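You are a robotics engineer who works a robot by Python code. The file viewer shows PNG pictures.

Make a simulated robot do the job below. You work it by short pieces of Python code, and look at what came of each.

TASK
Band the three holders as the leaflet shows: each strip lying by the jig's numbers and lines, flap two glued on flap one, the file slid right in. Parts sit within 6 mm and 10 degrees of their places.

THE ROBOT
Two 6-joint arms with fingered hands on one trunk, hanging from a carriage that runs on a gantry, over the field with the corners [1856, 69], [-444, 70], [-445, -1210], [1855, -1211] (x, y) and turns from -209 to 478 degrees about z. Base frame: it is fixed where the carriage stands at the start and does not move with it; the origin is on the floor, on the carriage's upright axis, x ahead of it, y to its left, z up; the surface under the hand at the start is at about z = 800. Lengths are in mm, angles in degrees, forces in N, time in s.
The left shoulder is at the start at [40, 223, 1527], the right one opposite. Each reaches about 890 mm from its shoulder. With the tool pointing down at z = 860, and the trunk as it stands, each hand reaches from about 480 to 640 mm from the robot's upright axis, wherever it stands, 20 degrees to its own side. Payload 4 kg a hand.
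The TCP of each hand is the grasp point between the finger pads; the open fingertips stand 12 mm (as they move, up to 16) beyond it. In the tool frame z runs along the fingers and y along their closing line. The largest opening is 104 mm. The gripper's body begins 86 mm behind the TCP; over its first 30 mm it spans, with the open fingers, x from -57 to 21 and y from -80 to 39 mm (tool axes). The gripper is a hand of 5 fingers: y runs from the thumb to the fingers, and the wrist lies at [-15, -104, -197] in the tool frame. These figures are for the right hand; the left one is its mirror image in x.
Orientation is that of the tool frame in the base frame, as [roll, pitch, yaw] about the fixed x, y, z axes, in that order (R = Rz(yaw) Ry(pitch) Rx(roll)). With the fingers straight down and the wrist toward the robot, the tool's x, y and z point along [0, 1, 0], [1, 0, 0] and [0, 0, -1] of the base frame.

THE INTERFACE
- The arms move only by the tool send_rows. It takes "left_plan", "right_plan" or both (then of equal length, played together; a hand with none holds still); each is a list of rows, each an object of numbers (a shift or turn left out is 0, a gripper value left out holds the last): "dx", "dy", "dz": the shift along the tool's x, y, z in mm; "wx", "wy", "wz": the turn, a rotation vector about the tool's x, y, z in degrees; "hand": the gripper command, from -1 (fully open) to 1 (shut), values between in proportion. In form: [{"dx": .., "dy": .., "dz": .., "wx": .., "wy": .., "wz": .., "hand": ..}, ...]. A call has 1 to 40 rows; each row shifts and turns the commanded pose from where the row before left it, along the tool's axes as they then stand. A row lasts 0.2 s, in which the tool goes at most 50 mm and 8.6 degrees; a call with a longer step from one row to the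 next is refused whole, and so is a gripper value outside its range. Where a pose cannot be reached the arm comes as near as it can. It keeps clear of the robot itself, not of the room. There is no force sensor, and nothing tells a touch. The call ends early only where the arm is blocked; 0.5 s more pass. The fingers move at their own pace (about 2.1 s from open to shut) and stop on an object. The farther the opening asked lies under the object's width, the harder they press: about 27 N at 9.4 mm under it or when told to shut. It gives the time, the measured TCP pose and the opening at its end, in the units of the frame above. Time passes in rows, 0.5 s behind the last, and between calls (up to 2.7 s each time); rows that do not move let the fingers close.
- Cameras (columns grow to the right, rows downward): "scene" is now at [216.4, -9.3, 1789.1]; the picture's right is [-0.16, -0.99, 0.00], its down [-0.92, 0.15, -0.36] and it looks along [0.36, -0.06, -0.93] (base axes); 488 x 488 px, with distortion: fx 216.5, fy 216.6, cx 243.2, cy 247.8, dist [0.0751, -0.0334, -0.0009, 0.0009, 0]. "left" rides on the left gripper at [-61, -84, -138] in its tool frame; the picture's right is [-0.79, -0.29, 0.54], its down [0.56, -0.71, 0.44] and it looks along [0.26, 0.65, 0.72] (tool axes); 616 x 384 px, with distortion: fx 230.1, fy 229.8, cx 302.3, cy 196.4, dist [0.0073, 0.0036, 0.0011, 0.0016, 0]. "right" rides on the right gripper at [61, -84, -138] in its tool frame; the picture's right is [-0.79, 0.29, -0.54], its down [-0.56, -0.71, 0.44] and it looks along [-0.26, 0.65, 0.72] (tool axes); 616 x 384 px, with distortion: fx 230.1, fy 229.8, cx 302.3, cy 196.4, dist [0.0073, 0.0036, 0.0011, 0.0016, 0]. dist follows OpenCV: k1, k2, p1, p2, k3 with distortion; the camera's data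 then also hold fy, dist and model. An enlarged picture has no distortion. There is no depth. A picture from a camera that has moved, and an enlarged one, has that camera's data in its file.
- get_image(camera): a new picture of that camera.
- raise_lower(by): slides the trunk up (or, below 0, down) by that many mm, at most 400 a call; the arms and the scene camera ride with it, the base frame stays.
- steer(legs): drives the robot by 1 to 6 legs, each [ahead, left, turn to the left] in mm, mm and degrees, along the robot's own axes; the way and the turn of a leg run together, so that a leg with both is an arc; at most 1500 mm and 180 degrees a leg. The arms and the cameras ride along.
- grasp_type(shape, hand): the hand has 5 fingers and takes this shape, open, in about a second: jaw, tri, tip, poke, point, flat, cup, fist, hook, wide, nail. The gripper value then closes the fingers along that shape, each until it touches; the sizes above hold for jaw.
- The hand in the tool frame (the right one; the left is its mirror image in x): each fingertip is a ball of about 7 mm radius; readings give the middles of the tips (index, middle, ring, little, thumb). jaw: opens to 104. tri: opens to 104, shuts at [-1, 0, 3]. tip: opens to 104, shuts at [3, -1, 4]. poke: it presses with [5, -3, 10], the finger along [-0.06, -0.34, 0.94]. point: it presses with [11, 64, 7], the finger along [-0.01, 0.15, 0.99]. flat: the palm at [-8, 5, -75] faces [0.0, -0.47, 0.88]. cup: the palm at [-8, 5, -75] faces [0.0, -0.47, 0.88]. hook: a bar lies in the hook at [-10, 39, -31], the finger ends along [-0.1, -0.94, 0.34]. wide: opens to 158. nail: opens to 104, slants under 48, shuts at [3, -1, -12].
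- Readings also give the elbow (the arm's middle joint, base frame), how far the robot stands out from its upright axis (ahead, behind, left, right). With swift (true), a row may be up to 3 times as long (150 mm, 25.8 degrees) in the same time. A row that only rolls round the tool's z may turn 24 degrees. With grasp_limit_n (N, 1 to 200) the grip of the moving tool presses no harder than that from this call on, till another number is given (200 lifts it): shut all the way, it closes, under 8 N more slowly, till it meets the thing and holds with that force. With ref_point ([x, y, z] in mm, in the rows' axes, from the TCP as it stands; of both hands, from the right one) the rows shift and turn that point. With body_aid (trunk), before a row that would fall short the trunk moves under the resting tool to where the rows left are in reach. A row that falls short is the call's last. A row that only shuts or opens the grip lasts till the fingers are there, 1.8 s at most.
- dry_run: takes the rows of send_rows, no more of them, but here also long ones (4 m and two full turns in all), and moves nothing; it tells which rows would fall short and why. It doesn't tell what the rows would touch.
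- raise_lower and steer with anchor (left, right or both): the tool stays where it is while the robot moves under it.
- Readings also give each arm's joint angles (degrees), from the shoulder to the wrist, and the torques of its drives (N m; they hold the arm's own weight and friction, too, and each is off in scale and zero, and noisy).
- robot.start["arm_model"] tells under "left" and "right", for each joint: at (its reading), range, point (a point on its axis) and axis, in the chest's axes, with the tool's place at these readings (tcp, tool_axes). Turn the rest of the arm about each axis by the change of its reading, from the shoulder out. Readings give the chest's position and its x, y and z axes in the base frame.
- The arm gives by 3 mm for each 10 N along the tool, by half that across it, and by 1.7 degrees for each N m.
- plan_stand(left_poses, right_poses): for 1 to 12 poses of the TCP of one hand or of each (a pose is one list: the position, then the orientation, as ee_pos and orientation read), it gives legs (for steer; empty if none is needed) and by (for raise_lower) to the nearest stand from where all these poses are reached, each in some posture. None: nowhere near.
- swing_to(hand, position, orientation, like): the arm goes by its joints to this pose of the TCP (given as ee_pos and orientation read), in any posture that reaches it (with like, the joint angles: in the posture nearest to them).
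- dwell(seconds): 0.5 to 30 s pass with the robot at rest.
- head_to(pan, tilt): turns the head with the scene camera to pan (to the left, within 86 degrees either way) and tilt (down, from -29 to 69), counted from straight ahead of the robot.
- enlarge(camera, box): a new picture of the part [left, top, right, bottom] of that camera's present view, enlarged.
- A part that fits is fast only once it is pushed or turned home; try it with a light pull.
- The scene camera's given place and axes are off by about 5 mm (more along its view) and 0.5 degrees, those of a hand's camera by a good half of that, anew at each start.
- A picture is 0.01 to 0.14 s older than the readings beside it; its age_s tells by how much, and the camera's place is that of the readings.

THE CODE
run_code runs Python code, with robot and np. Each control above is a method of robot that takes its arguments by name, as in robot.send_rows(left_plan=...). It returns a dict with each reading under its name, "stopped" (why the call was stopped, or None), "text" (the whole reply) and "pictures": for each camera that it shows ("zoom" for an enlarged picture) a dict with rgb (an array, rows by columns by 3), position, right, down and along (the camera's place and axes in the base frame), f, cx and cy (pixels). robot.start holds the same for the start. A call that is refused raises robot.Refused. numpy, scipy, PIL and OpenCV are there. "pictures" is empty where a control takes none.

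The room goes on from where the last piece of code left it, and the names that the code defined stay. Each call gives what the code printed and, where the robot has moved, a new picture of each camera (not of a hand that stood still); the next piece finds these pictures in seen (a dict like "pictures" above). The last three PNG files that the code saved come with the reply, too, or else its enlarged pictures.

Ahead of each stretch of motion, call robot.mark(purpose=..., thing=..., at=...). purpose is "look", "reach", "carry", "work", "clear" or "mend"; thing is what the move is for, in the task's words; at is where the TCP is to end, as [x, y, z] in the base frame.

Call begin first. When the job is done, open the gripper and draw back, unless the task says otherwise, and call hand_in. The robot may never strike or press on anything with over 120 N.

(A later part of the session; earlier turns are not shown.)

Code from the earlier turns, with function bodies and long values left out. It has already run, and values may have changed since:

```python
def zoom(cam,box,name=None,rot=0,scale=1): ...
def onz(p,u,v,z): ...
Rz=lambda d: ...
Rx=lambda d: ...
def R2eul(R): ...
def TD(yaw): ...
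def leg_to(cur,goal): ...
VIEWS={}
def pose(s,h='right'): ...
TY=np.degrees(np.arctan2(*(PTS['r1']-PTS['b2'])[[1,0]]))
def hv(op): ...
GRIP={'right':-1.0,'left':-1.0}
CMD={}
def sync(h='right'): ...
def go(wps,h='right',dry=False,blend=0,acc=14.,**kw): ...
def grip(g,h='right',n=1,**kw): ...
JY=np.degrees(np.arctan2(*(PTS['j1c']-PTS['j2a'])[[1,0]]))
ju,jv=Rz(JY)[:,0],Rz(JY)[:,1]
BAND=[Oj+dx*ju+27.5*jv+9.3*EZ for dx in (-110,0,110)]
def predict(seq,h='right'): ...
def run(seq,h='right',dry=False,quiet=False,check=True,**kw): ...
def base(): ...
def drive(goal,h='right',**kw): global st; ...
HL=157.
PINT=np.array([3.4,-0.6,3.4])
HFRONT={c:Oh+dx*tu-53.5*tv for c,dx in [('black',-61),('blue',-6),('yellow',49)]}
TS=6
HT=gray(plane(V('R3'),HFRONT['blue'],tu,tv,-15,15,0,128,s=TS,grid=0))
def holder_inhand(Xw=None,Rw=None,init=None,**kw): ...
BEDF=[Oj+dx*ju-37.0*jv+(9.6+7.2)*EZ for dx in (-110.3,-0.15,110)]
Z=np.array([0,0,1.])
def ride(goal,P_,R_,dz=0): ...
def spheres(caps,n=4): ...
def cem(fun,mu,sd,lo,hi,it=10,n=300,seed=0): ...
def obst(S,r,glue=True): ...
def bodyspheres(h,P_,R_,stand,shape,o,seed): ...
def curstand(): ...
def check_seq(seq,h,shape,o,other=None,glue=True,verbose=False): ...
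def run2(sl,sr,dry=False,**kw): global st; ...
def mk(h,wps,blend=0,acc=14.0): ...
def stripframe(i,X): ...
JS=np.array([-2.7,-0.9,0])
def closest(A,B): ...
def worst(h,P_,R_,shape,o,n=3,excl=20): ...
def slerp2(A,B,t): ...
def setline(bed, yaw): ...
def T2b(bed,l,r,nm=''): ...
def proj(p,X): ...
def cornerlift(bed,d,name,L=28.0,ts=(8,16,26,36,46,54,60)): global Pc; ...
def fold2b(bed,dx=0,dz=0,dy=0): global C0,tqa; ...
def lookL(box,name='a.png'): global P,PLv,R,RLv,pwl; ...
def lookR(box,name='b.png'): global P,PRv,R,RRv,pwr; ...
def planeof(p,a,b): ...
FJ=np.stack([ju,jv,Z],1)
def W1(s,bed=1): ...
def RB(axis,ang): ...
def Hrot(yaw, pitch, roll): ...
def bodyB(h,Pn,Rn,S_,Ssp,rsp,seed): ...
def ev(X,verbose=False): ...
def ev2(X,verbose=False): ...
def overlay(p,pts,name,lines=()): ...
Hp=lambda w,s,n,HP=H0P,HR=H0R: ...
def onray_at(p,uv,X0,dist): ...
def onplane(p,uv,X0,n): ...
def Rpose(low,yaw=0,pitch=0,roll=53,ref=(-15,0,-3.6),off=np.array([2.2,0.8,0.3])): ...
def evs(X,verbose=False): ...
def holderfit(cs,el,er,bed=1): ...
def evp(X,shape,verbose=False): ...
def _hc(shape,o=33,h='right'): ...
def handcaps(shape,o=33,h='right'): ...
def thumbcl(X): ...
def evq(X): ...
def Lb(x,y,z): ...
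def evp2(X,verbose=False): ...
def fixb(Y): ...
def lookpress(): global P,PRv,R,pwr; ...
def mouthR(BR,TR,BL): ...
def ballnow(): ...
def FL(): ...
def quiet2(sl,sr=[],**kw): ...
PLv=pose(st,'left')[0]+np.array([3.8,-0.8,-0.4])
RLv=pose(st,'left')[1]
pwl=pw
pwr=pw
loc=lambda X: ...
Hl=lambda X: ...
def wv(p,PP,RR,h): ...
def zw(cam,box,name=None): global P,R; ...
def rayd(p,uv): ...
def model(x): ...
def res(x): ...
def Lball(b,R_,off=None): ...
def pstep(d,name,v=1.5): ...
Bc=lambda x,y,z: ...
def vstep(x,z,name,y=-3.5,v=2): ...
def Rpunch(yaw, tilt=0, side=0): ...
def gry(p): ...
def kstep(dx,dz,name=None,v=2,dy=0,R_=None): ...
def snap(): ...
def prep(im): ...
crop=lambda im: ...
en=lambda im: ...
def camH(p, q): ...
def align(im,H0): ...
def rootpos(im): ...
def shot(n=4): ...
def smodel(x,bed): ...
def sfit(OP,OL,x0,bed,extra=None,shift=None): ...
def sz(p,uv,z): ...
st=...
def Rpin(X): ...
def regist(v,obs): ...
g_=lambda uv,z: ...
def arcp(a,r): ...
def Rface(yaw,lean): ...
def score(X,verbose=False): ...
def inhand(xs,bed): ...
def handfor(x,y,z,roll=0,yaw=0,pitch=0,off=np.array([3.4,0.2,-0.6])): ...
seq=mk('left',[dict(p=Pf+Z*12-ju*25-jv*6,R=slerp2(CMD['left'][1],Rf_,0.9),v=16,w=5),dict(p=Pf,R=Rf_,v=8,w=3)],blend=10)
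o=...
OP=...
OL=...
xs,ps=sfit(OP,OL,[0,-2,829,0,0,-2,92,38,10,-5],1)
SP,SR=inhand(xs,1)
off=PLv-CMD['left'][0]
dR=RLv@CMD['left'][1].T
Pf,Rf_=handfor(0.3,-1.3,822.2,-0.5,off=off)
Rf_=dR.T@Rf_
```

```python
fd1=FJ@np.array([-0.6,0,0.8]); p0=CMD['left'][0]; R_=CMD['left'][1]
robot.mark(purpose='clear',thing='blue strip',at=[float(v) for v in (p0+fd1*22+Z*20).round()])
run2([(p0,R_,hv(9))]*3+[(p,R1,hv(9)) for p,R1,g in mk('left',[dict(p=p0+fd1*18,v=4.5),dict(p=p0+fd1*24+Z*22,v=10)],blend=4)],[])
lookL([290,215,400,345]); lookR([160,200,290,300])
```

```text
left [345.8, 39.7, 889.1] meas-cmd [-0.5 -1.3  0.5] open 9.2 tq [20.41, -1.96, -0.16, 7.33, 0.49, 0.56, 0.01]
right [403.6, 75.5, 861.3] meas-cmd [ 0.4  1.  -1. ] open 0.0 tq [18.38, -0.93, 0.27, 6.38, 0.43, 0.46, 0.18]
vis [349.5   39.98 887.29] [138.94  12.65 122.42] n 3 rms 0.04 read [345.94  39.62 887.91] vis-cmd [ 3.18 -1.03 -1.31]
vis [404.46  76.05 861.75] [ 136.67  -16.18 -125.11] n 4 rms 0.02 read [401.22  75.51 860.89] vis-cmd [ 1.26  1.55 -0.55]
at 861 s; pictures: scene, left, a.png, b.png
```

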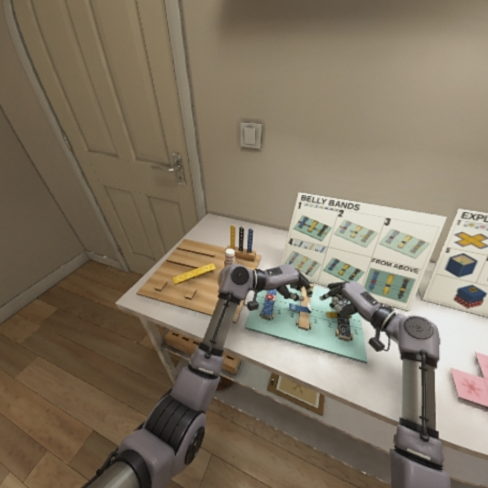

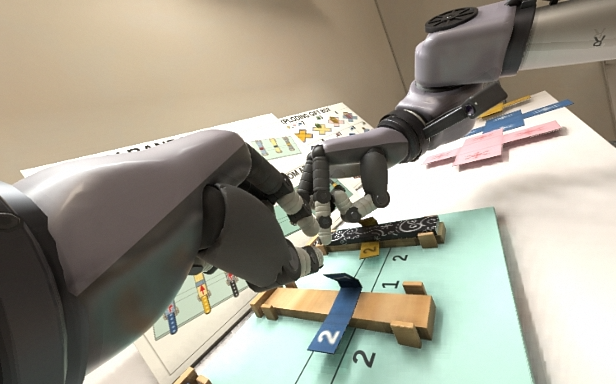

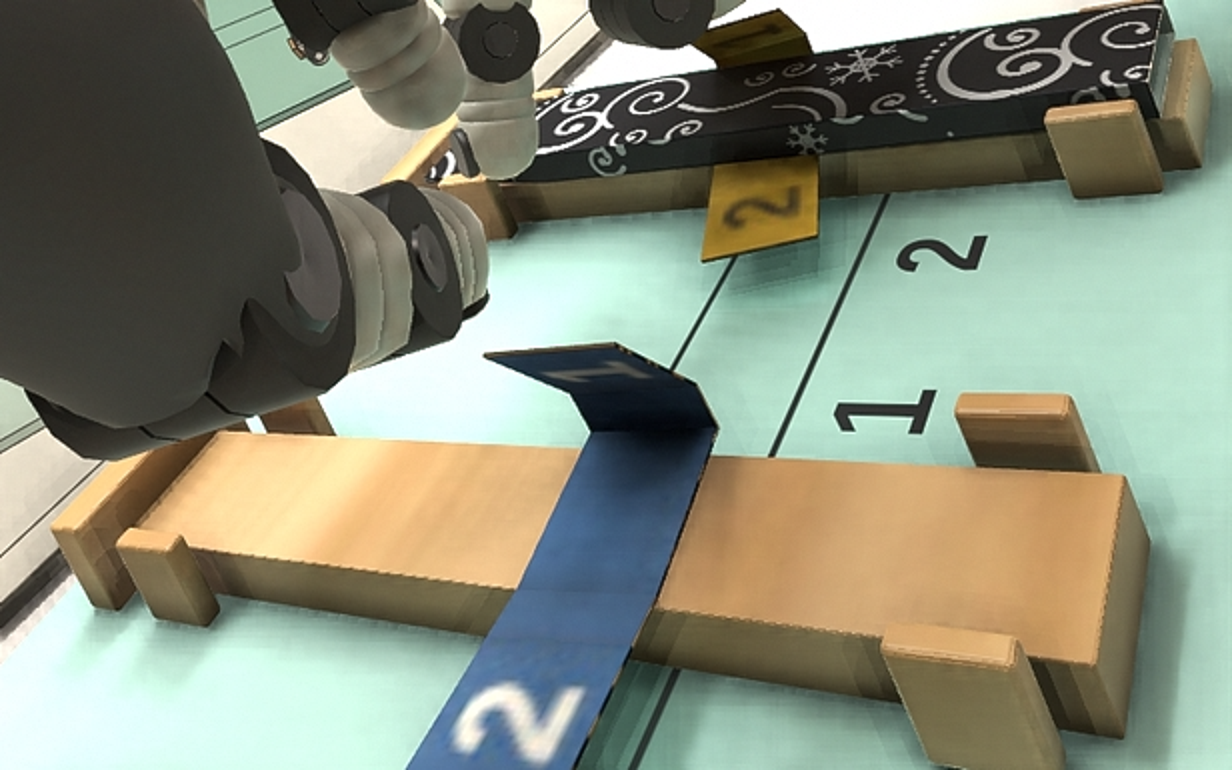

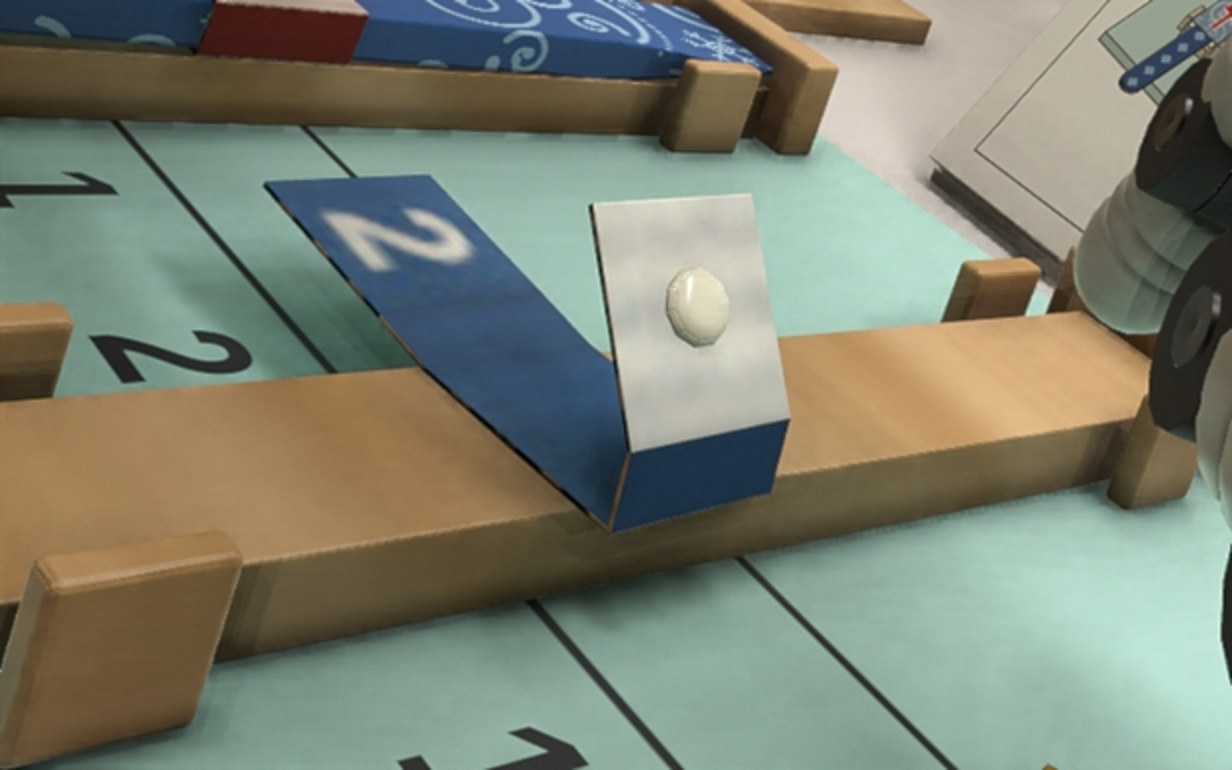

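```python
OP=[(pwl,(718,429),'Af'),(pwl,(696,384),'Bf'),(pwl,(616,344),'Tf'),(pwl,(483,356),'Tr'),(pwl,(590,432),'Ar'),
    (pwr,(592,205),'Tf'),(pwr,(752,194),'Tr'),(pwr,(630,452),'Bf'),(pwr,(791,418),'Br'),(pwr,(611,531),'Af'),(pwr,(773,490),'Ar'),(pwr,(265,184),'Ef'),(pwr,(430,175),'Er')]
OL=[(pwl,(680,545),'A1f','Af'),(pwl,(560,494),'A1r','Ar'),(pwl,(590,741),'B1f','Ef'),(pwl,(440,715),'B1r','Er'),(pwr,(500,434),'A1f','Af')]
xs,ps=sfit(OP,OL,[0,-2,822.4,0,0,0,92,38,10,-5],1)
```

```text
[  2.3  -1.7 822.5   6.2   0.4  -0.7  95.   36.2   2.8   5.8   0.    0.    0. ] rms 0.16
{'Af': [18.9, -10.5, 822.2], 'Ar': [16.6, 10.4, 822.4], 'Bf': [18.2, -10.6, 831.0], 'Br': [15.9, 10.3, 831.1], 'Tf': [2.7, -12.4, 849.2], 'Tr': [0.4, 8.5, 849.4], 'A1f': [-12.0, -13.8, 822.6], 'A1r': [-14.2, 7.1, 822.7], 'B1f': [-20.7, -14.8, 823.1], 'B1r': [-23.0, 6.1, 823.3], 'Ef': [-46.5, -17.6, 827.3], 'Er': [-48.8, 3.3, 827.5]}
at 861 s; pictures: none, as the robot has not moved
```

```python
print(PINT,HL,HFRONT, [k for k in VIEWS][:60] if False else '', type(HT), HT.shape, TS)
HF=np.array([-97,-10,816.6]); hyaw=-41.0
Sr,rr=spheres(handcaps('tip',36,'right'),3)
def hgrip(F,yaw,d,z,tw=80):
    R_=TD(yaw+tw); X=F+d*Rz(yaw)[:,1]; X[2]=z; return X-R_@PINT,R_
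Pg,Rg=hgrip(HF.copy(),hyaw,92,819.5)
Pd,Rd_=hgrip(BEDF[1]+JS,JY,92,826.2)
def score(X,verbose=False):
    S_=X[:,:4]; n=len(X); sc=[]
    for P_,R_ in ((Pg,Rg),(Pg+Z*40,Rg),(np.array([120,-30,865.]),slerp2(Rg,Rd_,0.6)),(Pd-ju*25+Z*25,Rd_),(Pd,Rd_)):
        A,ra,Q,ql=bodyB('right',np.tile(P_,(n,1)),np.tile(R_,(n,1,1)),S_,Sr,rr,[45,0,0,70,0,-80,-50]); sc+=[ql,obst(A[:,len(Sr):],ra[len(Sr):]).min(1)*0.5]
        if verbose: print(Q[0].round(),ql)
    if verbose: print(np.round(sc).ravel())
    c=curstand()
    return np.minimum(np.min(sc,0),10)-0.005*np.hypot(S_[:,0]-c[0],S_[:,1]-c[1])-0.03*np.abs(S_[:,2]-c[2])-0.02*np.abs(S_[:,3]-c[3])
b=cem(score,[100,-580,90,1130],[150,50,20,30],[-400,-800,30,1100],[700,-420,150,1300],it=14,n=200); print(b); score(b[1][None],True)
print(worst('right',Pg,Rg,'tip',36,n=4)[1])
```

```text
[ 3.4 -0.6  3.4] 157.0 {'black': array([-154.91,   44.7 ,  827.08]), 'blue': array([-100.06,   48.65,  827.08]), 'yellow': array([-45.2 ,  52.6 , 827.08])}  <class 'numpy.ndarray'> (768, 180) 6
(np.float64(8.166334674628022), array([ 271.38, -689.32,  136.3 , 1112.31]))
[ 55.   5.   0.  55.   0. -73.   4.] [10.53]
[ 58.   5.   0.  57.   0. -78.   4.] [12.71]
[ 31.  29.   0. 106.  42. -98.  -7.] [10.39]
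[ 23.  66.   0.  80.  89. -83. -46.] [12.47]
[ 18.  68.   0.  77.  93. -79. -51.] [10.16]
[11. 48. 13. 58. 10. 30. 12. 53. 10. 50.]
[(-7, [-299.0, 72.0, 819.0], np.float64(7.5)), (-7, [-266.0, 34.0, 820.0], np.float64(8.5)), (2, [-302.0, 75.0, 827.0], np.float64(7.5)), (7, [-263.0, 28.0, 834.0], np.float64(8.5))]
at 861 s; pictures: none, as the robot has not moved
```

```python
def sweep(G,bodies,n=13):
    b0=base(); lg=leg_to(b0,G); out=[]
    for t in np.linspace(0,1,n):
        th=np.radians(lg[2]*t); M=np.array([[np.sin(th),-(1-np.cos(th))],[1-np.cos(th),np.sin(th)]])/np.radians(lg[2]) if abs(lg[2])>1e-3 else np.eye(2)*t
        g=np.r_[np.array(b0[:2])+Rz(b0[2])[:2,:2]@M@np.array(lg[:2]),b0[2]+lg[2]*t]; Rd=Rz(g[2]-b0[2]); row=[]
        for A in bodies:
            Xw=(A[0]-np.array([b0[0],b0[1],0]))@Rd.T+np.array([g[0],g[1],0]); 
            fl=min(np.linalg.norm(Xw-W1([2,0,845],k),axis=1).__sub__(A[1]+14).min() for k in (1,2))
            row.append(round(min(obst(Xw[None],A[1]).min(),fl)))
        out.append(row)
    return np.array(out).T
G=np.array([271,-689,136.])
Pl_=CMD['left'][0]+Z*45-jv*45-ju*20; Pr_=CMD['right'][0]+Z*32-jv*10
Al=bodyspheres('left',Pl_,CMD['left'][1],curstand(),'tip',9,st['left_joint angles']); Ar=bodyspheres('right',Pr_,CMD['right'][1],curstand(),'poke',0,st['right_joint angles'])
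sw=sweep(G,[Al,Ar]); print(sw,Al[3],Ar[3],closest(Al,Ar)[0],ride(G,Pl_,RLv)[0],ride(G,Pr_,RLv)[0])
```

```text
[[ 82  84  84  81  82  98  98 101 110 110 115 127 147]
 [ 38  32  36  50  57  51   8   9  39  59  66  74  79]] 19.534713624777652 31.96556012962664 77.6 [-194.71 -244.9   933.6 ] [-190.46 -143.35  894.3 ]
at 861 s; pictures: none, as the robot has not moved
```

```python
from PIL import Image
p=robot.get_image(camera='scene')['pictures']['scene']
print(p['position'])
uv=proj(p,np.array([370,30,820.]))
print(uv)
```

```text
[ 323.4 -405.7 1411.7]
[[310.28 314.33]]
at 861 s; pictures: none, as the robot has not moved
```

```python
p=robot.get_image(camera='scene')['pictures']['scene']
Image.fromarray(p['rgb']).resize((976,976),Image.LANCZOS).save('a.png')
for X in [[-97,-10,816],[7,108,823],BEDF[1],BAND[1]]: print(proj(p,np.array(X,float)))
z=zoom('scene',[110,260,370,390],'b.png')
```

```text
[[176.21 281.  ]]
[[217.11 265.71]]
[[307.51 325.99]]
[[308.38 309.07]]
at 861 s; pictures: a.png, b.png
```

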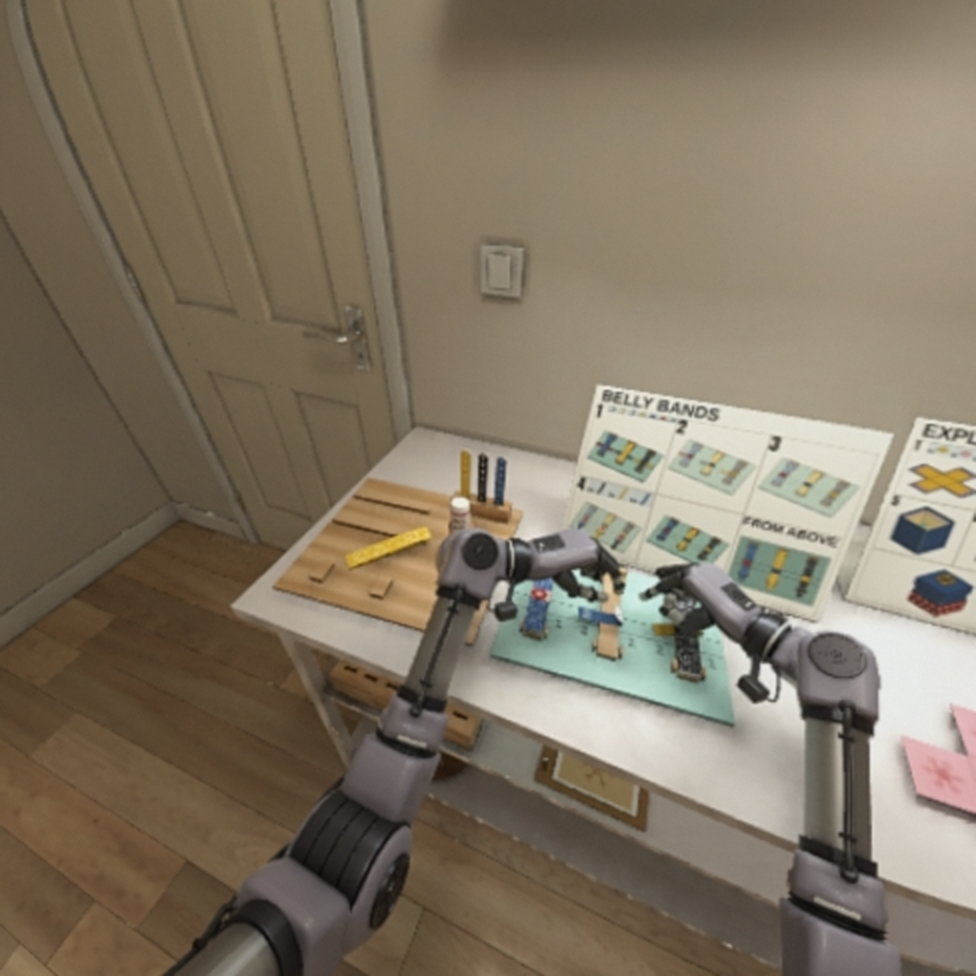

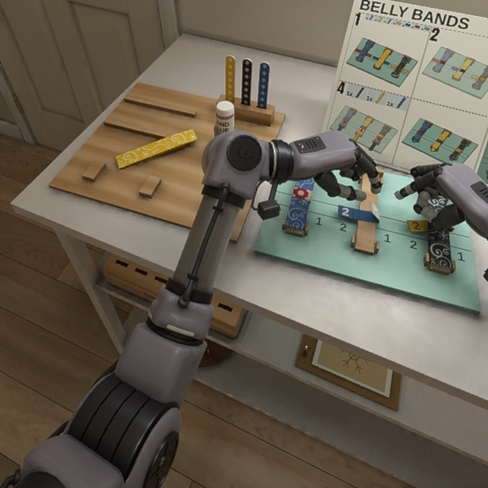

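```python
z=zoom('scene',[280,190,366,276],'a.png',scale=2)
z=zoom('scene',[320,240,420,315],'b.png',scale=2)
z=zoom('scene',[160,215,270,305],'c.png',scale=2)
```

```text
at 861 s; pictures: a.png, b.png, c.png
```

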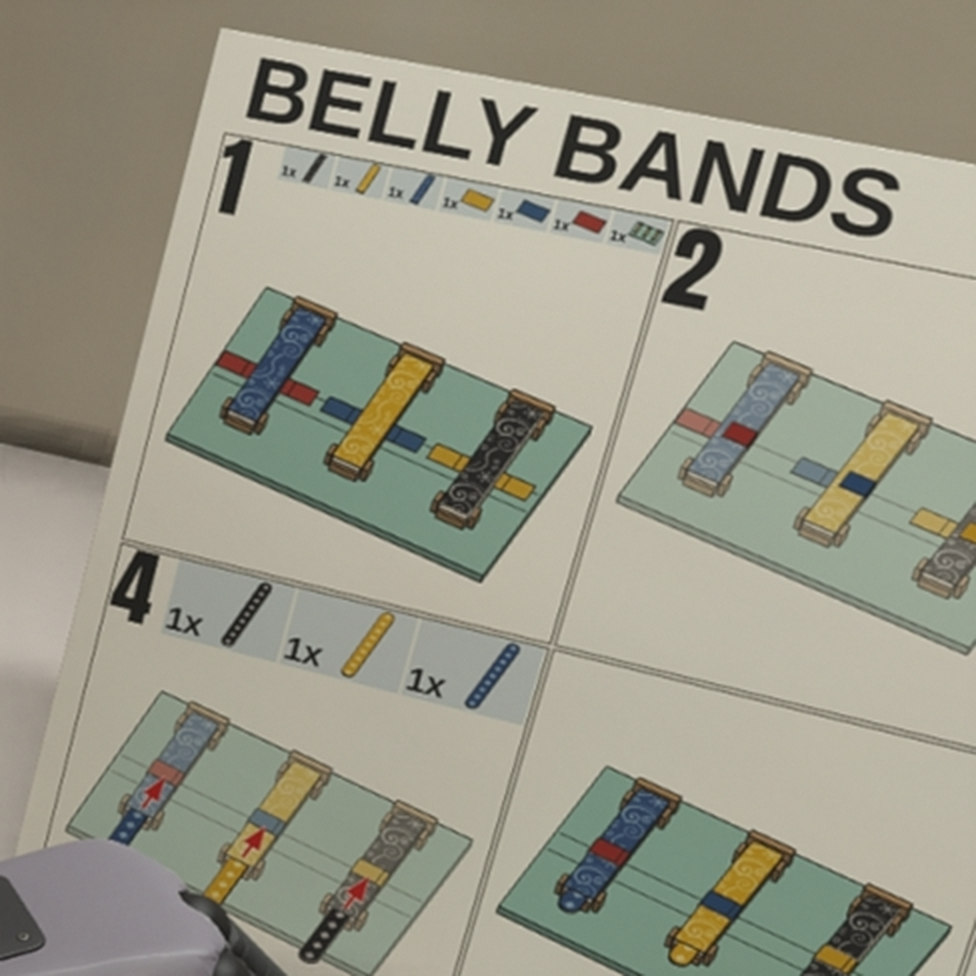

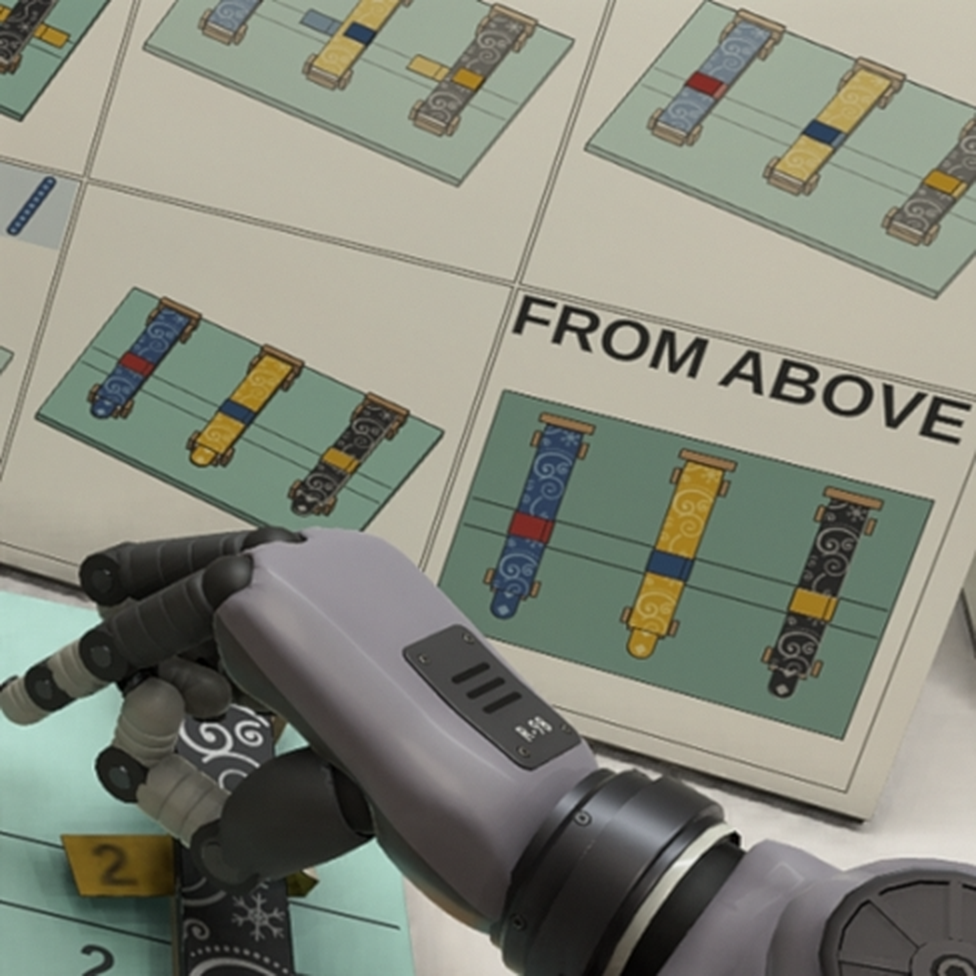

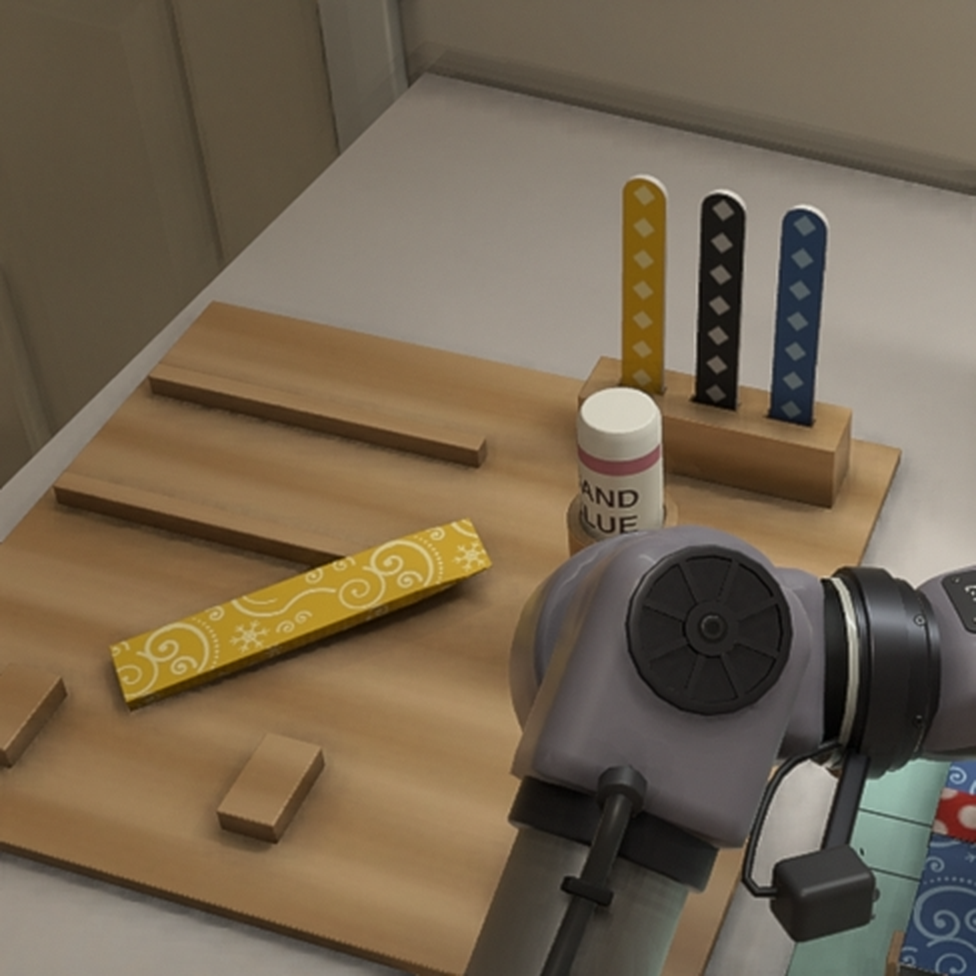

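```python
print(base(),curstand(),CMD['left'][0],CMD['right'][0],GRIP)
print('right joints',st['right_joint angles'],'left',st['left_joint angles'])
G=(271,-689,136)
for dzr,dvr in [(32,-10),(50,-30),(70,-40),(85,-50)]:
    Pl_=CMD['left'][0]+Z*45-jv*45-ju*20; Pr_=CMD['right'][0]+Z*dzr+jv*dvr
    Al=bodyspheres('left',Pl_,CMD['left'][1],curstand(),'tip',9,st['left_joint angles'])
    Ar=bodyspheres('right',Pr_,CMD['right'][1],curstand(),'poke',33,st['right_joint angles'])
    print(dzr,dvr,Al[2].round(),round(Al[3]),Ar[2].round(),round(Ar[3]))
    print(sweep(G,[Al,Ar]))
    print('after',ride(G,Pl_,CMD['left'][1])[0],ride(G,Pr_,CMD['right'][1])[0],R2eul(ride(G,Pr_,CMD['right'][1])[1]))
print(R2eul(TD(39)),PINT,HL,TY,JY)
print(leg_to(base(),G))
```

```text
[ 358.3 -648.6   92.1] [ 362.8 -647.8   92.1 1112.6] [346.32  41.01 888.6 ] [403.2  74.5 862.3] {'right': 1.0, 'left': 0.8269230769230769}
right joints [44.2, 0.8, 0.0, 68.8, 66.6, -63.5, -42.2] left [43.7, -7.8, 0.0, 75.7, 57.4, -71.0, -40.1]
32 -10 [ 39.  -7.   0.  93.  55. -79. -30.] 20 [ 43.   1.   0.  76.  64. -66. -36.] 32
[[ 82  84  84  81  82  98  98 101 110 110 115 127 147]
 [ 38  32  36  50  57  51   8   9  39  59  66  74  79]]
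after [-194.71 -244.9   933.6 ] [-190.46 -143.35  894.3 ] [136.7 -16.  -81.3]
50 -30 [ 39.  -7.   0.  93.  55. -79. -30.] 20 [ 41.   1.   0.  84.  61. -68. -31.] 37
[[ 82  84  84  81  82  98  98 101 110 110 115 127 147]
 [ 54  46  53  69  66  64  30  28  57  70  75  81  90]]
after [-194.71 -244.9   933.6 ] [-175.29 -156.38  912.3 ] [136.7 -16.  -81.3]
70 -40 [ 39.  -7.   0.  93.  55. -79. -30.] 20 [ 40.   0.   0.  88.  60. -70. -27.] 36
[[ 82  84  84  81  82  98  98 101 110 110 115 127 147]
 [ 73  66  73  76  73  71  49  46  73  76  81  87  96]]
after [-194.71 -244.9   933.6 ] [-167.7 -162.9  932.3] [136.7 -16.  -81.3]
85 -50 [ 39.  -7.   0.  93.  55. -79. -30.] 20 [ 40.   0.   0.  92.  59. -72. -24.] 36
[[ 82  84  84  81  82  98  98 101 110 110 115 127 147]
 [ 89  82  86  81  78  76  66  62  78  81  86  92 101]]
after [-194.71 -244.9   933.6 ] [-160.12 -169.42  947.3 ] [136.7 -16.  -81.3]
[ 180.    0. -141.] [ 3.4 -0.6  3.4] 157.0 4.122251449613161 5.434864674804105
[-1.3479203018338939, 98.57957547817308, 43.900000000000006]
at 861 s; pictures: none, as the robot has not moved
```

```python
Pl_=CMD['left'][0]+Z*45-jv*45-ju*20; Pr_=CMD['right'][0]+Z*60-jv*35
robot.mark(purpose='mend',thing='yellow holder',at=[-40,55,860])
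quiet2(mk('left',[dict(p=Pl_,v=25)]),mk('right',[dict(p=Pr_,v=25)]))
drive(G)
print(curstand(),CMD['right'][0],CMD['left'][0])
p=robot.get_image(camera='scene')['pictures']['scene']
print(proj(p,np.array([[-97,-10,816],[7,108,823],BEDF[1],BAND[1]])))
```

```text
base [ 278.3 -690.7  135.8] None
[ 276.4 -686.   135.8 1113. ] [-165.4 -157.6  921.9] [-188.  -240.4  933.7]
[[377.1  317.31]
 [440.75 331.02]
 [450.43 412.64]
 [484.99 418.24]]
at 865 s; pictures: scene, right, left
```

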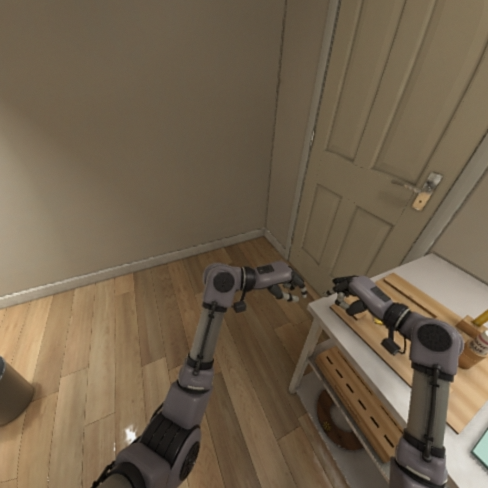

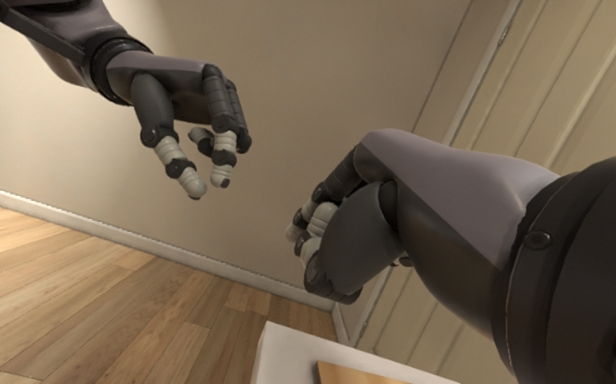

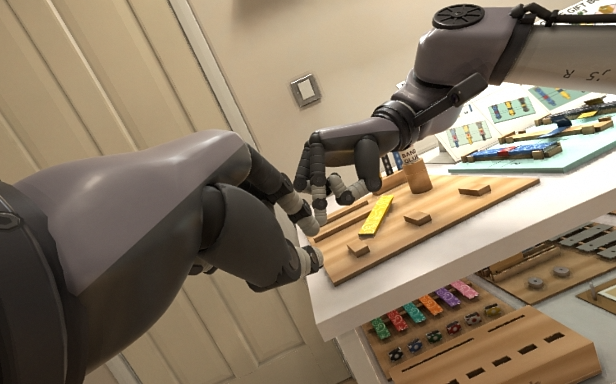

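```python
Fh=np.array([-97,-10,816.6]); 
Pg,Rg=hgrip(Fh.copy(),-41,86,820.5)
print(Pg,R2eul(Rg))
Al=bodyspheres('left',*CMD['left'],curstand(),'tip',9,st['left_joint angles'])
g0=GRIP['right']; GRIP['right']=-1
seq=mk('right',[dict(p=Pg+[-6,-10,45],R=Rg,g=hv(42),v=40,b=20),dict(p=Pg+[0,0,20],g=hv(38),v=14)],blend=20)
GRIP['right']=g0
print(len(seq)); o=check_seq(seq,'right','tip',60,other=Al[:2],verbose=True)
pl=zoom('left',[330,160,440,260],'a.png',scale=2)
print(proj(pl,np.array([[-97,-10,816],[7,108,823]]))*2)
```

```text
[-38.31  57.51 823.9 ] [ 180.    0. -141.]
13
[[-160. -149.  920.   40.    1.   87.   58.  -70.  -26.   37.   80.   64.]
 [-151. -133.  916.   40.    1.   88.   52.  -71.  -22.   37.   77.   81.]
 [-138. -111.  910.   41.    2.   88.   45.  -72.  -17.   36.   74.  107.]
 [-125.  -89.  904.   42.    2.   88.   38.  -74.  -13.   34.   64.  134.]
 [-112.  -67.  899.   44.    2.   86.   31.  -76.   -9.   32.   56.  161.]
 [ -99.  -45.  893.   45.    2.   83.   24.  -78.   -6.   30.   53.  182.]
 [ -86.  -23.  887.   48.    2.   79.   18.  -79.   -3.   29.   50.  183.]
 [ -73.   -1.  881.   50.    2.   74.   11.  -80.   -1.   28.   47.  185.]
 [ -60.   21.  876.   53.    2.   68.    5.  -80.    2.   24.   44.  188.]
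 [ -50.   39.  871.   56.    2.   61.    0.  -79.    4.   17.   41.  193.]
 [ -44.   48.  865.   58.    2.   58.   -2.  -78.    5.   14.   35.  195.]
 [ -41.   53.  854.   57.    3.   56.   -2.  -77.    5.   12.   25.  199.]
 [ -38.   58.  844.   57.    3.   55.   -1.  -75.    5.   11.   14.  202.]]
min qual 11 obst 14 other 64
[[459.48 567.41]
 [623.97 282.22]]
at 865 s; pictures: a.png
```

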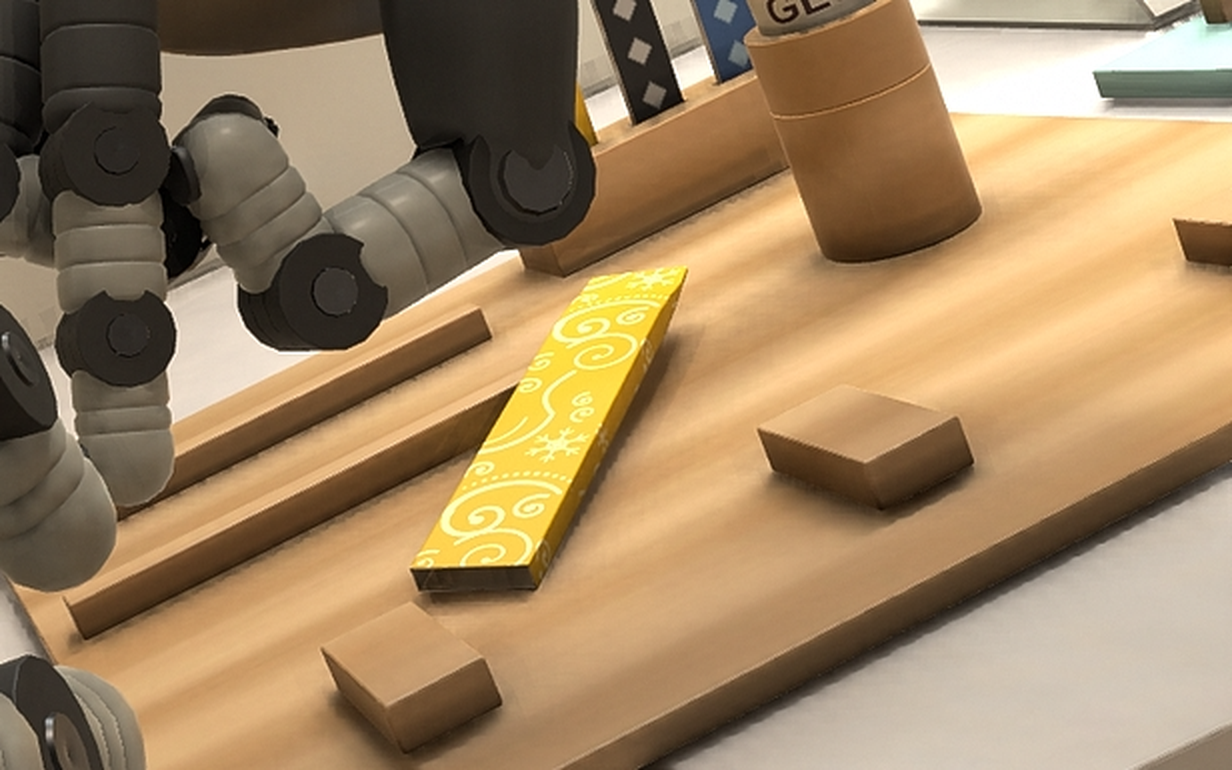

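```python
robot.mark(purpose='mend',thing='yellow holder',at=Pg.tolist())
st=robot.grasp_type(shape='tip',hand='right'); GRIP['right']=-1; sync('right'); sync('left')
seq=mk('right',[dict(p=Pg+[-6,-10,45],R=Rg,g=hv(42),v=40,b=20),dict(p=Pg+[0,0,22],g=hv(38),v=14)],blend=20)
run(seq,'right')
Rh0=Rz(-41)@Rx(3.5)
Xh,Rh=holder_inhand(Fh,Rh0)
P,R=pose(st); print(P+R@Xh,R2eul(R@Rh))
```

```text
stopped: None | t 868.9 | pos [-36.5, 58.2, 844.8] ori [179.8, -0.1, -140.8] open 36.7 tip
   q [57.1, 3.1, 0.0, 54.8, -0.9, -75.0, 4.2] chest [276.5, -685.9, 1113.0] tips [[8.2, 25.1, 4.6], [-9.5, -4.2, -46.5], [-26.1, -6.8, -55.2], [-42.1, -10.1, -61.5], [-0.2, -28.3, 2.8]]
   rows 13 meas-cmd [ 1.81  0.69 -1.1 ] rot [0.09 0.2  0.2 ]
holder [ 89.3  -16.47  27.58] [-175.02   -5.13  -98.59] ncc 0.99
   pinch in holder frame [-5.01 89.05 16.16]
[-95.4  -10.96 817.32] [  4.91   5.34 -42.22]
at 869 s; pictures: scene, right, 2987_zoom.png
```

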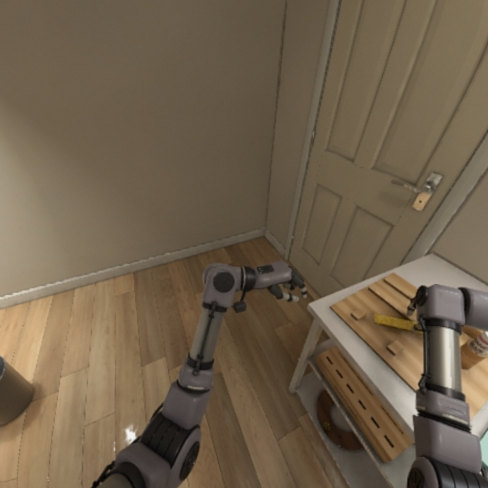

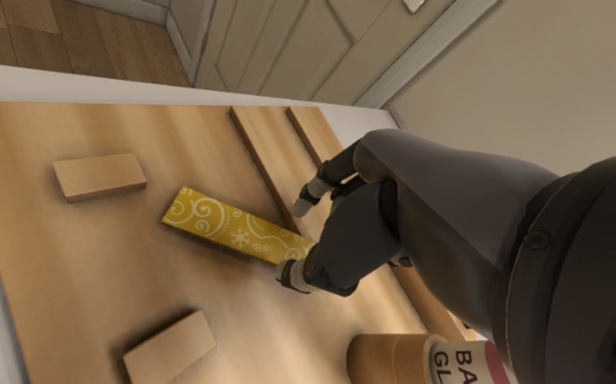

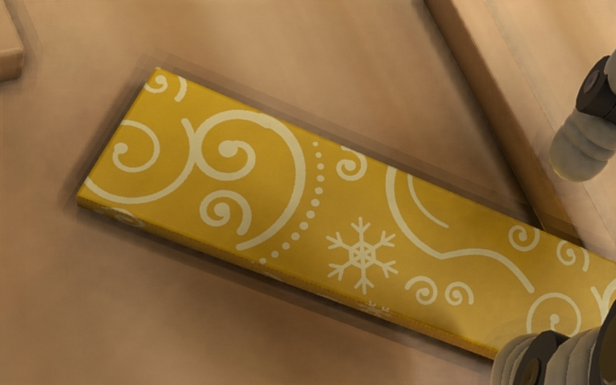

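```python
P,R=pose(st); Xw,Rw=P+R@Xh,R@Rh
pz=zoom('right',[215,110,355,260],'a.png',scale=2)
print(pz['rgb'].shape)
def Hc(X): return (np.array(X)-Xw)@Rw
tips=[P+R@np.array(t) for t in st['right_fingertips']]
print(Hc(tips[0]),Hc(tips[4]))
```

```text
(385, 616, 3)
[-30.93  87.84  12.72] [22.75 88.74 19.29]
at 869 s; pictures: a.png
```

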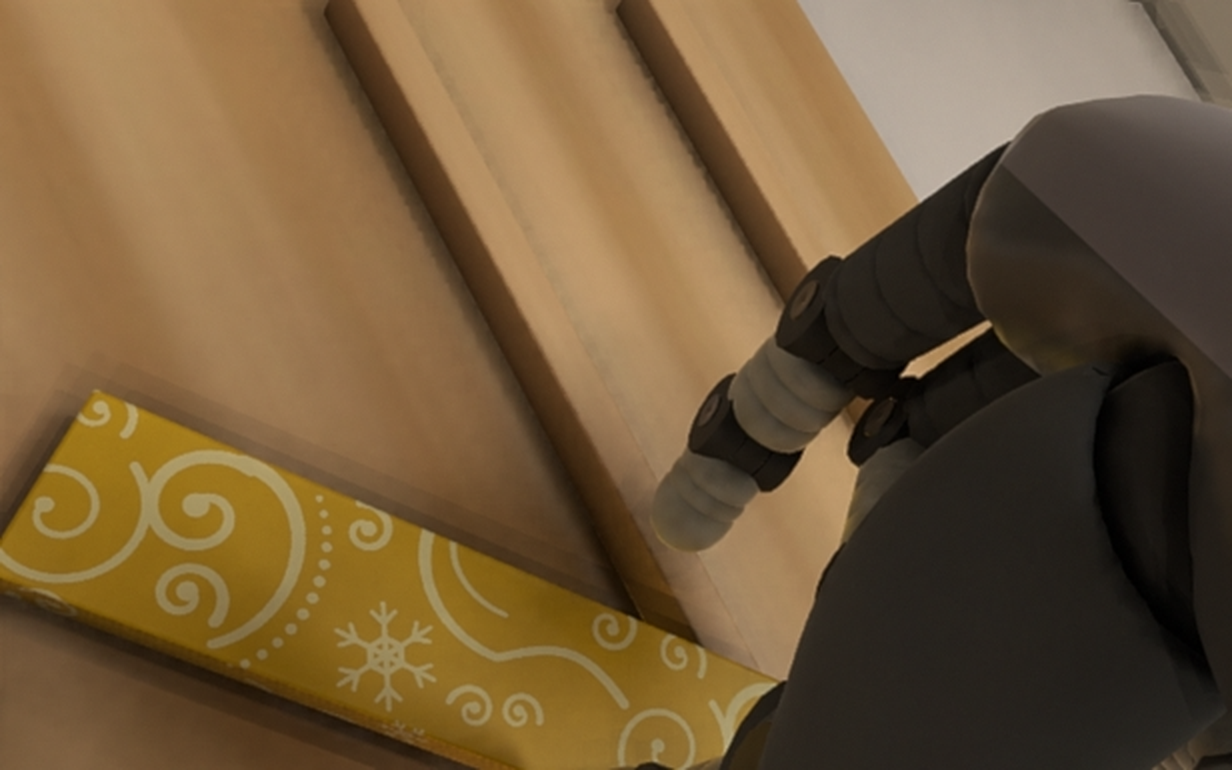

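```python
def oz(p,u,v,z): return onz(p,u/2-0.25,v/2-0.25,z)
bot=[oz(pz,u,v,809) for u,v in [(326,14),(480,305),(638,614)]]
print('bottom',np.round(bot,1))
for zt in (817,818,819,820):
    top=[oz(pz,u,v,zt) for u,v in [(362,5),(530,325),(696,638)]]
    print(zt,np.round(top,1))
print([Hc(b).round(1) for b in bot])
```

```text
bottom [[-188.2   72.   809. ]
 [-119.6   76.7  809. ]
 [ -53.9   80.1  809. ]]
817 [[-183.6   75.   817. ]
 [-110.    79.3  817. ]
 [ -45.3   83.4  817. ]]
818 [[-182.7   74.3  818. ]
 [-109.5   78.6  818. ]
 [ -45.2   82.7  818. ]]
819 [[-181.8   73.5  819. ]
 [-109.    77.8  819. ]
 [ -45.1   81.9  819. ]]
820 [[-180.8   72.8  820. ]
 [-108.6   77.   820. ]
 [ -45.    81.1  820. ]]
[array([-123.1,   -2.7,  -19.7]), array([-75.7,  47.1, -19.5]), array([-29.6,  94. , -19.2])]
at 869 s; pictures: none, as the robot has not moved
```

```python
Rt=Rw@TD(80); Pt=Xw+Rw@np.array([1.5,88.0,-3.0])-Rt@PINT
dP=CMD['right'][0]-P
print(Pt,R2eul(Rt),dP)
Pc=Pt+dP*np.array([1,1,0.3])
seq=mk('right',[dict(p=Pc+Z*10,R=Rt,v=6,w=3),dict(p=Pc+Z*1.0,v=4)],blend=3)
print(predict(seq,'right')[-1].round())
run(seq,'right')
P,R=pose(st)
Xh,Rh=holder_inhand(Xw,Rw)
print(P+R@Xh,R2eul(R@Rh))
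for k in (0,4): print((np.array(st['right_fingertips'][k])-Xh)@Rh)
```

```text
[-32.52  54.98 825.37] [ 173.87    3.88 -142.66] [-1.81 -0.69  1.1 ]
[ 50.   1.   0.  62.  -8. -70.   6.   0.]
stopped: None | t 870.2 | pos [-33.3, 54.1, 827.2] ori [174.0, 3.9, -142.8] open 37.8 tip
   q [50.3, 1.3, 0.0, 61.9, -7.7, -70.0, 5.9] chest [276.6, -686.0, 1113.0] tips [[7.8, 25.1, 4.0], [-9.5, -4.2, -46.5], [-26.1, -6.8, -55.2], [-42.1, -10.1, -61.5], [-0.9, -26.8, 2.6]]
   rows 5 meas-cmd [ 1.03 -0.19  0.5 ] rot [-0.09 -0.09 -0.15]
holder [ 89.86 -15.11   3.9 ] [ 179.98   -0.07 -100.11] ncc 0.98
   pinch in holder frame [ 0.9  87.67  0.54]
[-95.58 -11.53 815.64] [  4.89   5.28 -42.25]
[-25.18  87.85  -0.1 ]
[27.44 87.3   1.37]
at 870 s; pictures: scene, right, 2991_zoom.png
```

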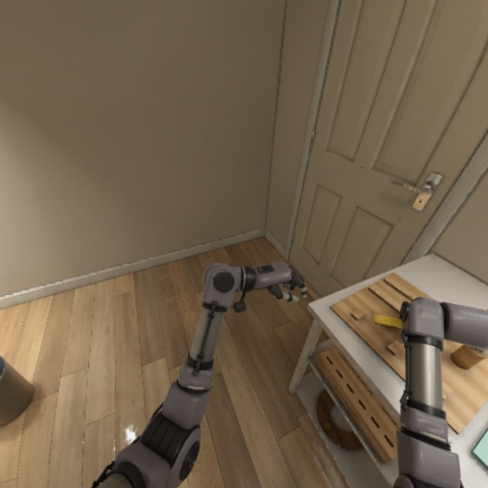

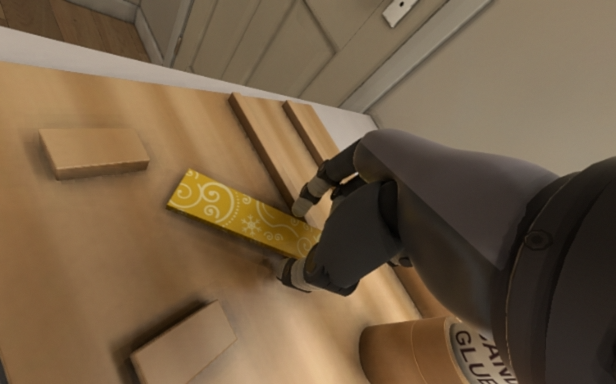

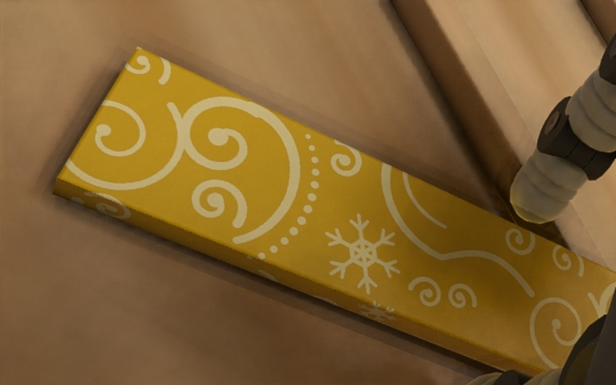

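```python
Rw=R@Rh
go([dict(p=CMD['right'][0]+Rw@np.array([-0.3,0,-4.1]),v=3)],quiet=True)
P,R=pose(st)
Xh,Rh=holder_inhand(init=(Xh+Rh@np.array([0,0,4.]),Rh))
print(P+R@Xh,R2eul(R@Rh),P-CMD['right'][0])
for k in (0,4): print((np.array(st['right_fingertips'][k])-Xh)@Rh)
```

```text
holder [ 89.03 -15.17  -0.76] [-179.99   -0.03 -100.  ] ncc 0.98
   pinch in holder frame [ 0.52 86.86 -4.17]
[-94.93 -12.14 817.49] [  4.99   5.13 -42.37] [ 1.2  -1.4   1.84]
[-24.44  86.99  -4.68]
[27.07 86.54 -3.35]
at 871 s; pictures: scene, right, 2994_zoom.png
```

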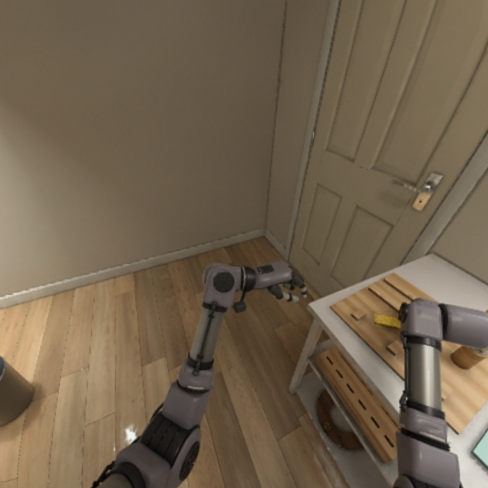

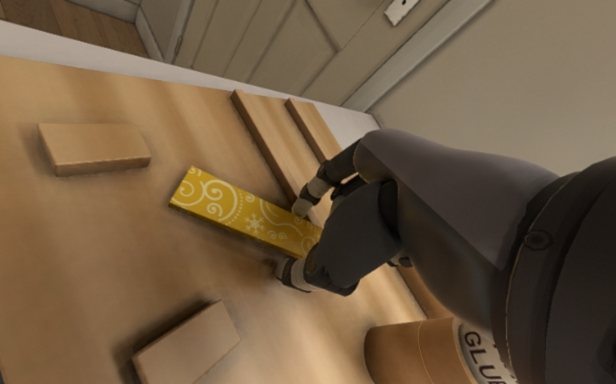

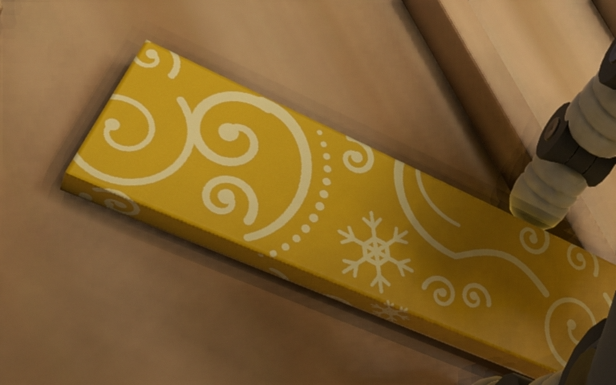

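```python
grip(hv(15),n=3,grasp_limit_n=5)
robot.mark(purpose='carry',thing='yellow holder',at=(BEDF[1]+87*jv).tolist())
go([dict(p=CMD['right'][0]+[0,0,10],v=6,b=4),dict(p=CMD['right'][0]+[3,-6,26],R=TD(39),v=9,w=3)],blend=4)
Xh,Rh=holder_inhand(init=(Xh,Rh))
P,R=pose(st); print(P+R@Xh,R2eul(R@Rh))
```

```text
stopped: None | t 872.4 | pos [-33.5, 54.1, 824.4] ori [174.1, 4.0, -142.8] open 27.7 tip
   q [50.2, 1.2, 0.0, 61.3, -7.9, -69.3, 6.0] chest [276.5, -686.0, 1113.0] tips [[7.1, 18.5, 5.1], [-9.9, -3.8, -54.0], [-26.4, -7.3, -61.7], [-42.5, -10.1, -67.0], [-0.8, -20.9, 2.6]]
   rows 3 meas-cmd [ 1.1  -0.9   1.74] rot [-0.11 -0.23 -0.16]
stopped: None | t 873.9 | pos [-32.1, 49.8, 847.5] ori [179.8, -0.1, -140.9] open 27.9 tip
   q [55.2, 2.9, 0.0, 59.3, -1.0, -77.5, 4.5] chest [276.6, -686.0, 1113.0] tips [[7.1, 18.5, 5.1], [-10.0, -3.2, -56.3], [-28.0, -6.1, -64.3], [-43.5, -8.0, -69.6], [-0.8, -20.9, 2.6]]
   rows 5 meas-cmd [-0.5   0.8  -1.16] rot [0.09 0.2  0.1 ]
holder [ 88.47 -17.15  -1.83] [-179.69   -0.94 -101.29] ncc 0.99
   pinch in holder frame [ 0.51 86.64 -5.7 ]
[-89.94 -19.31 849.43] [  0.25   1.15 -39.61]
at 874 s; pictures: scene, right, 2998_zoom.png
```

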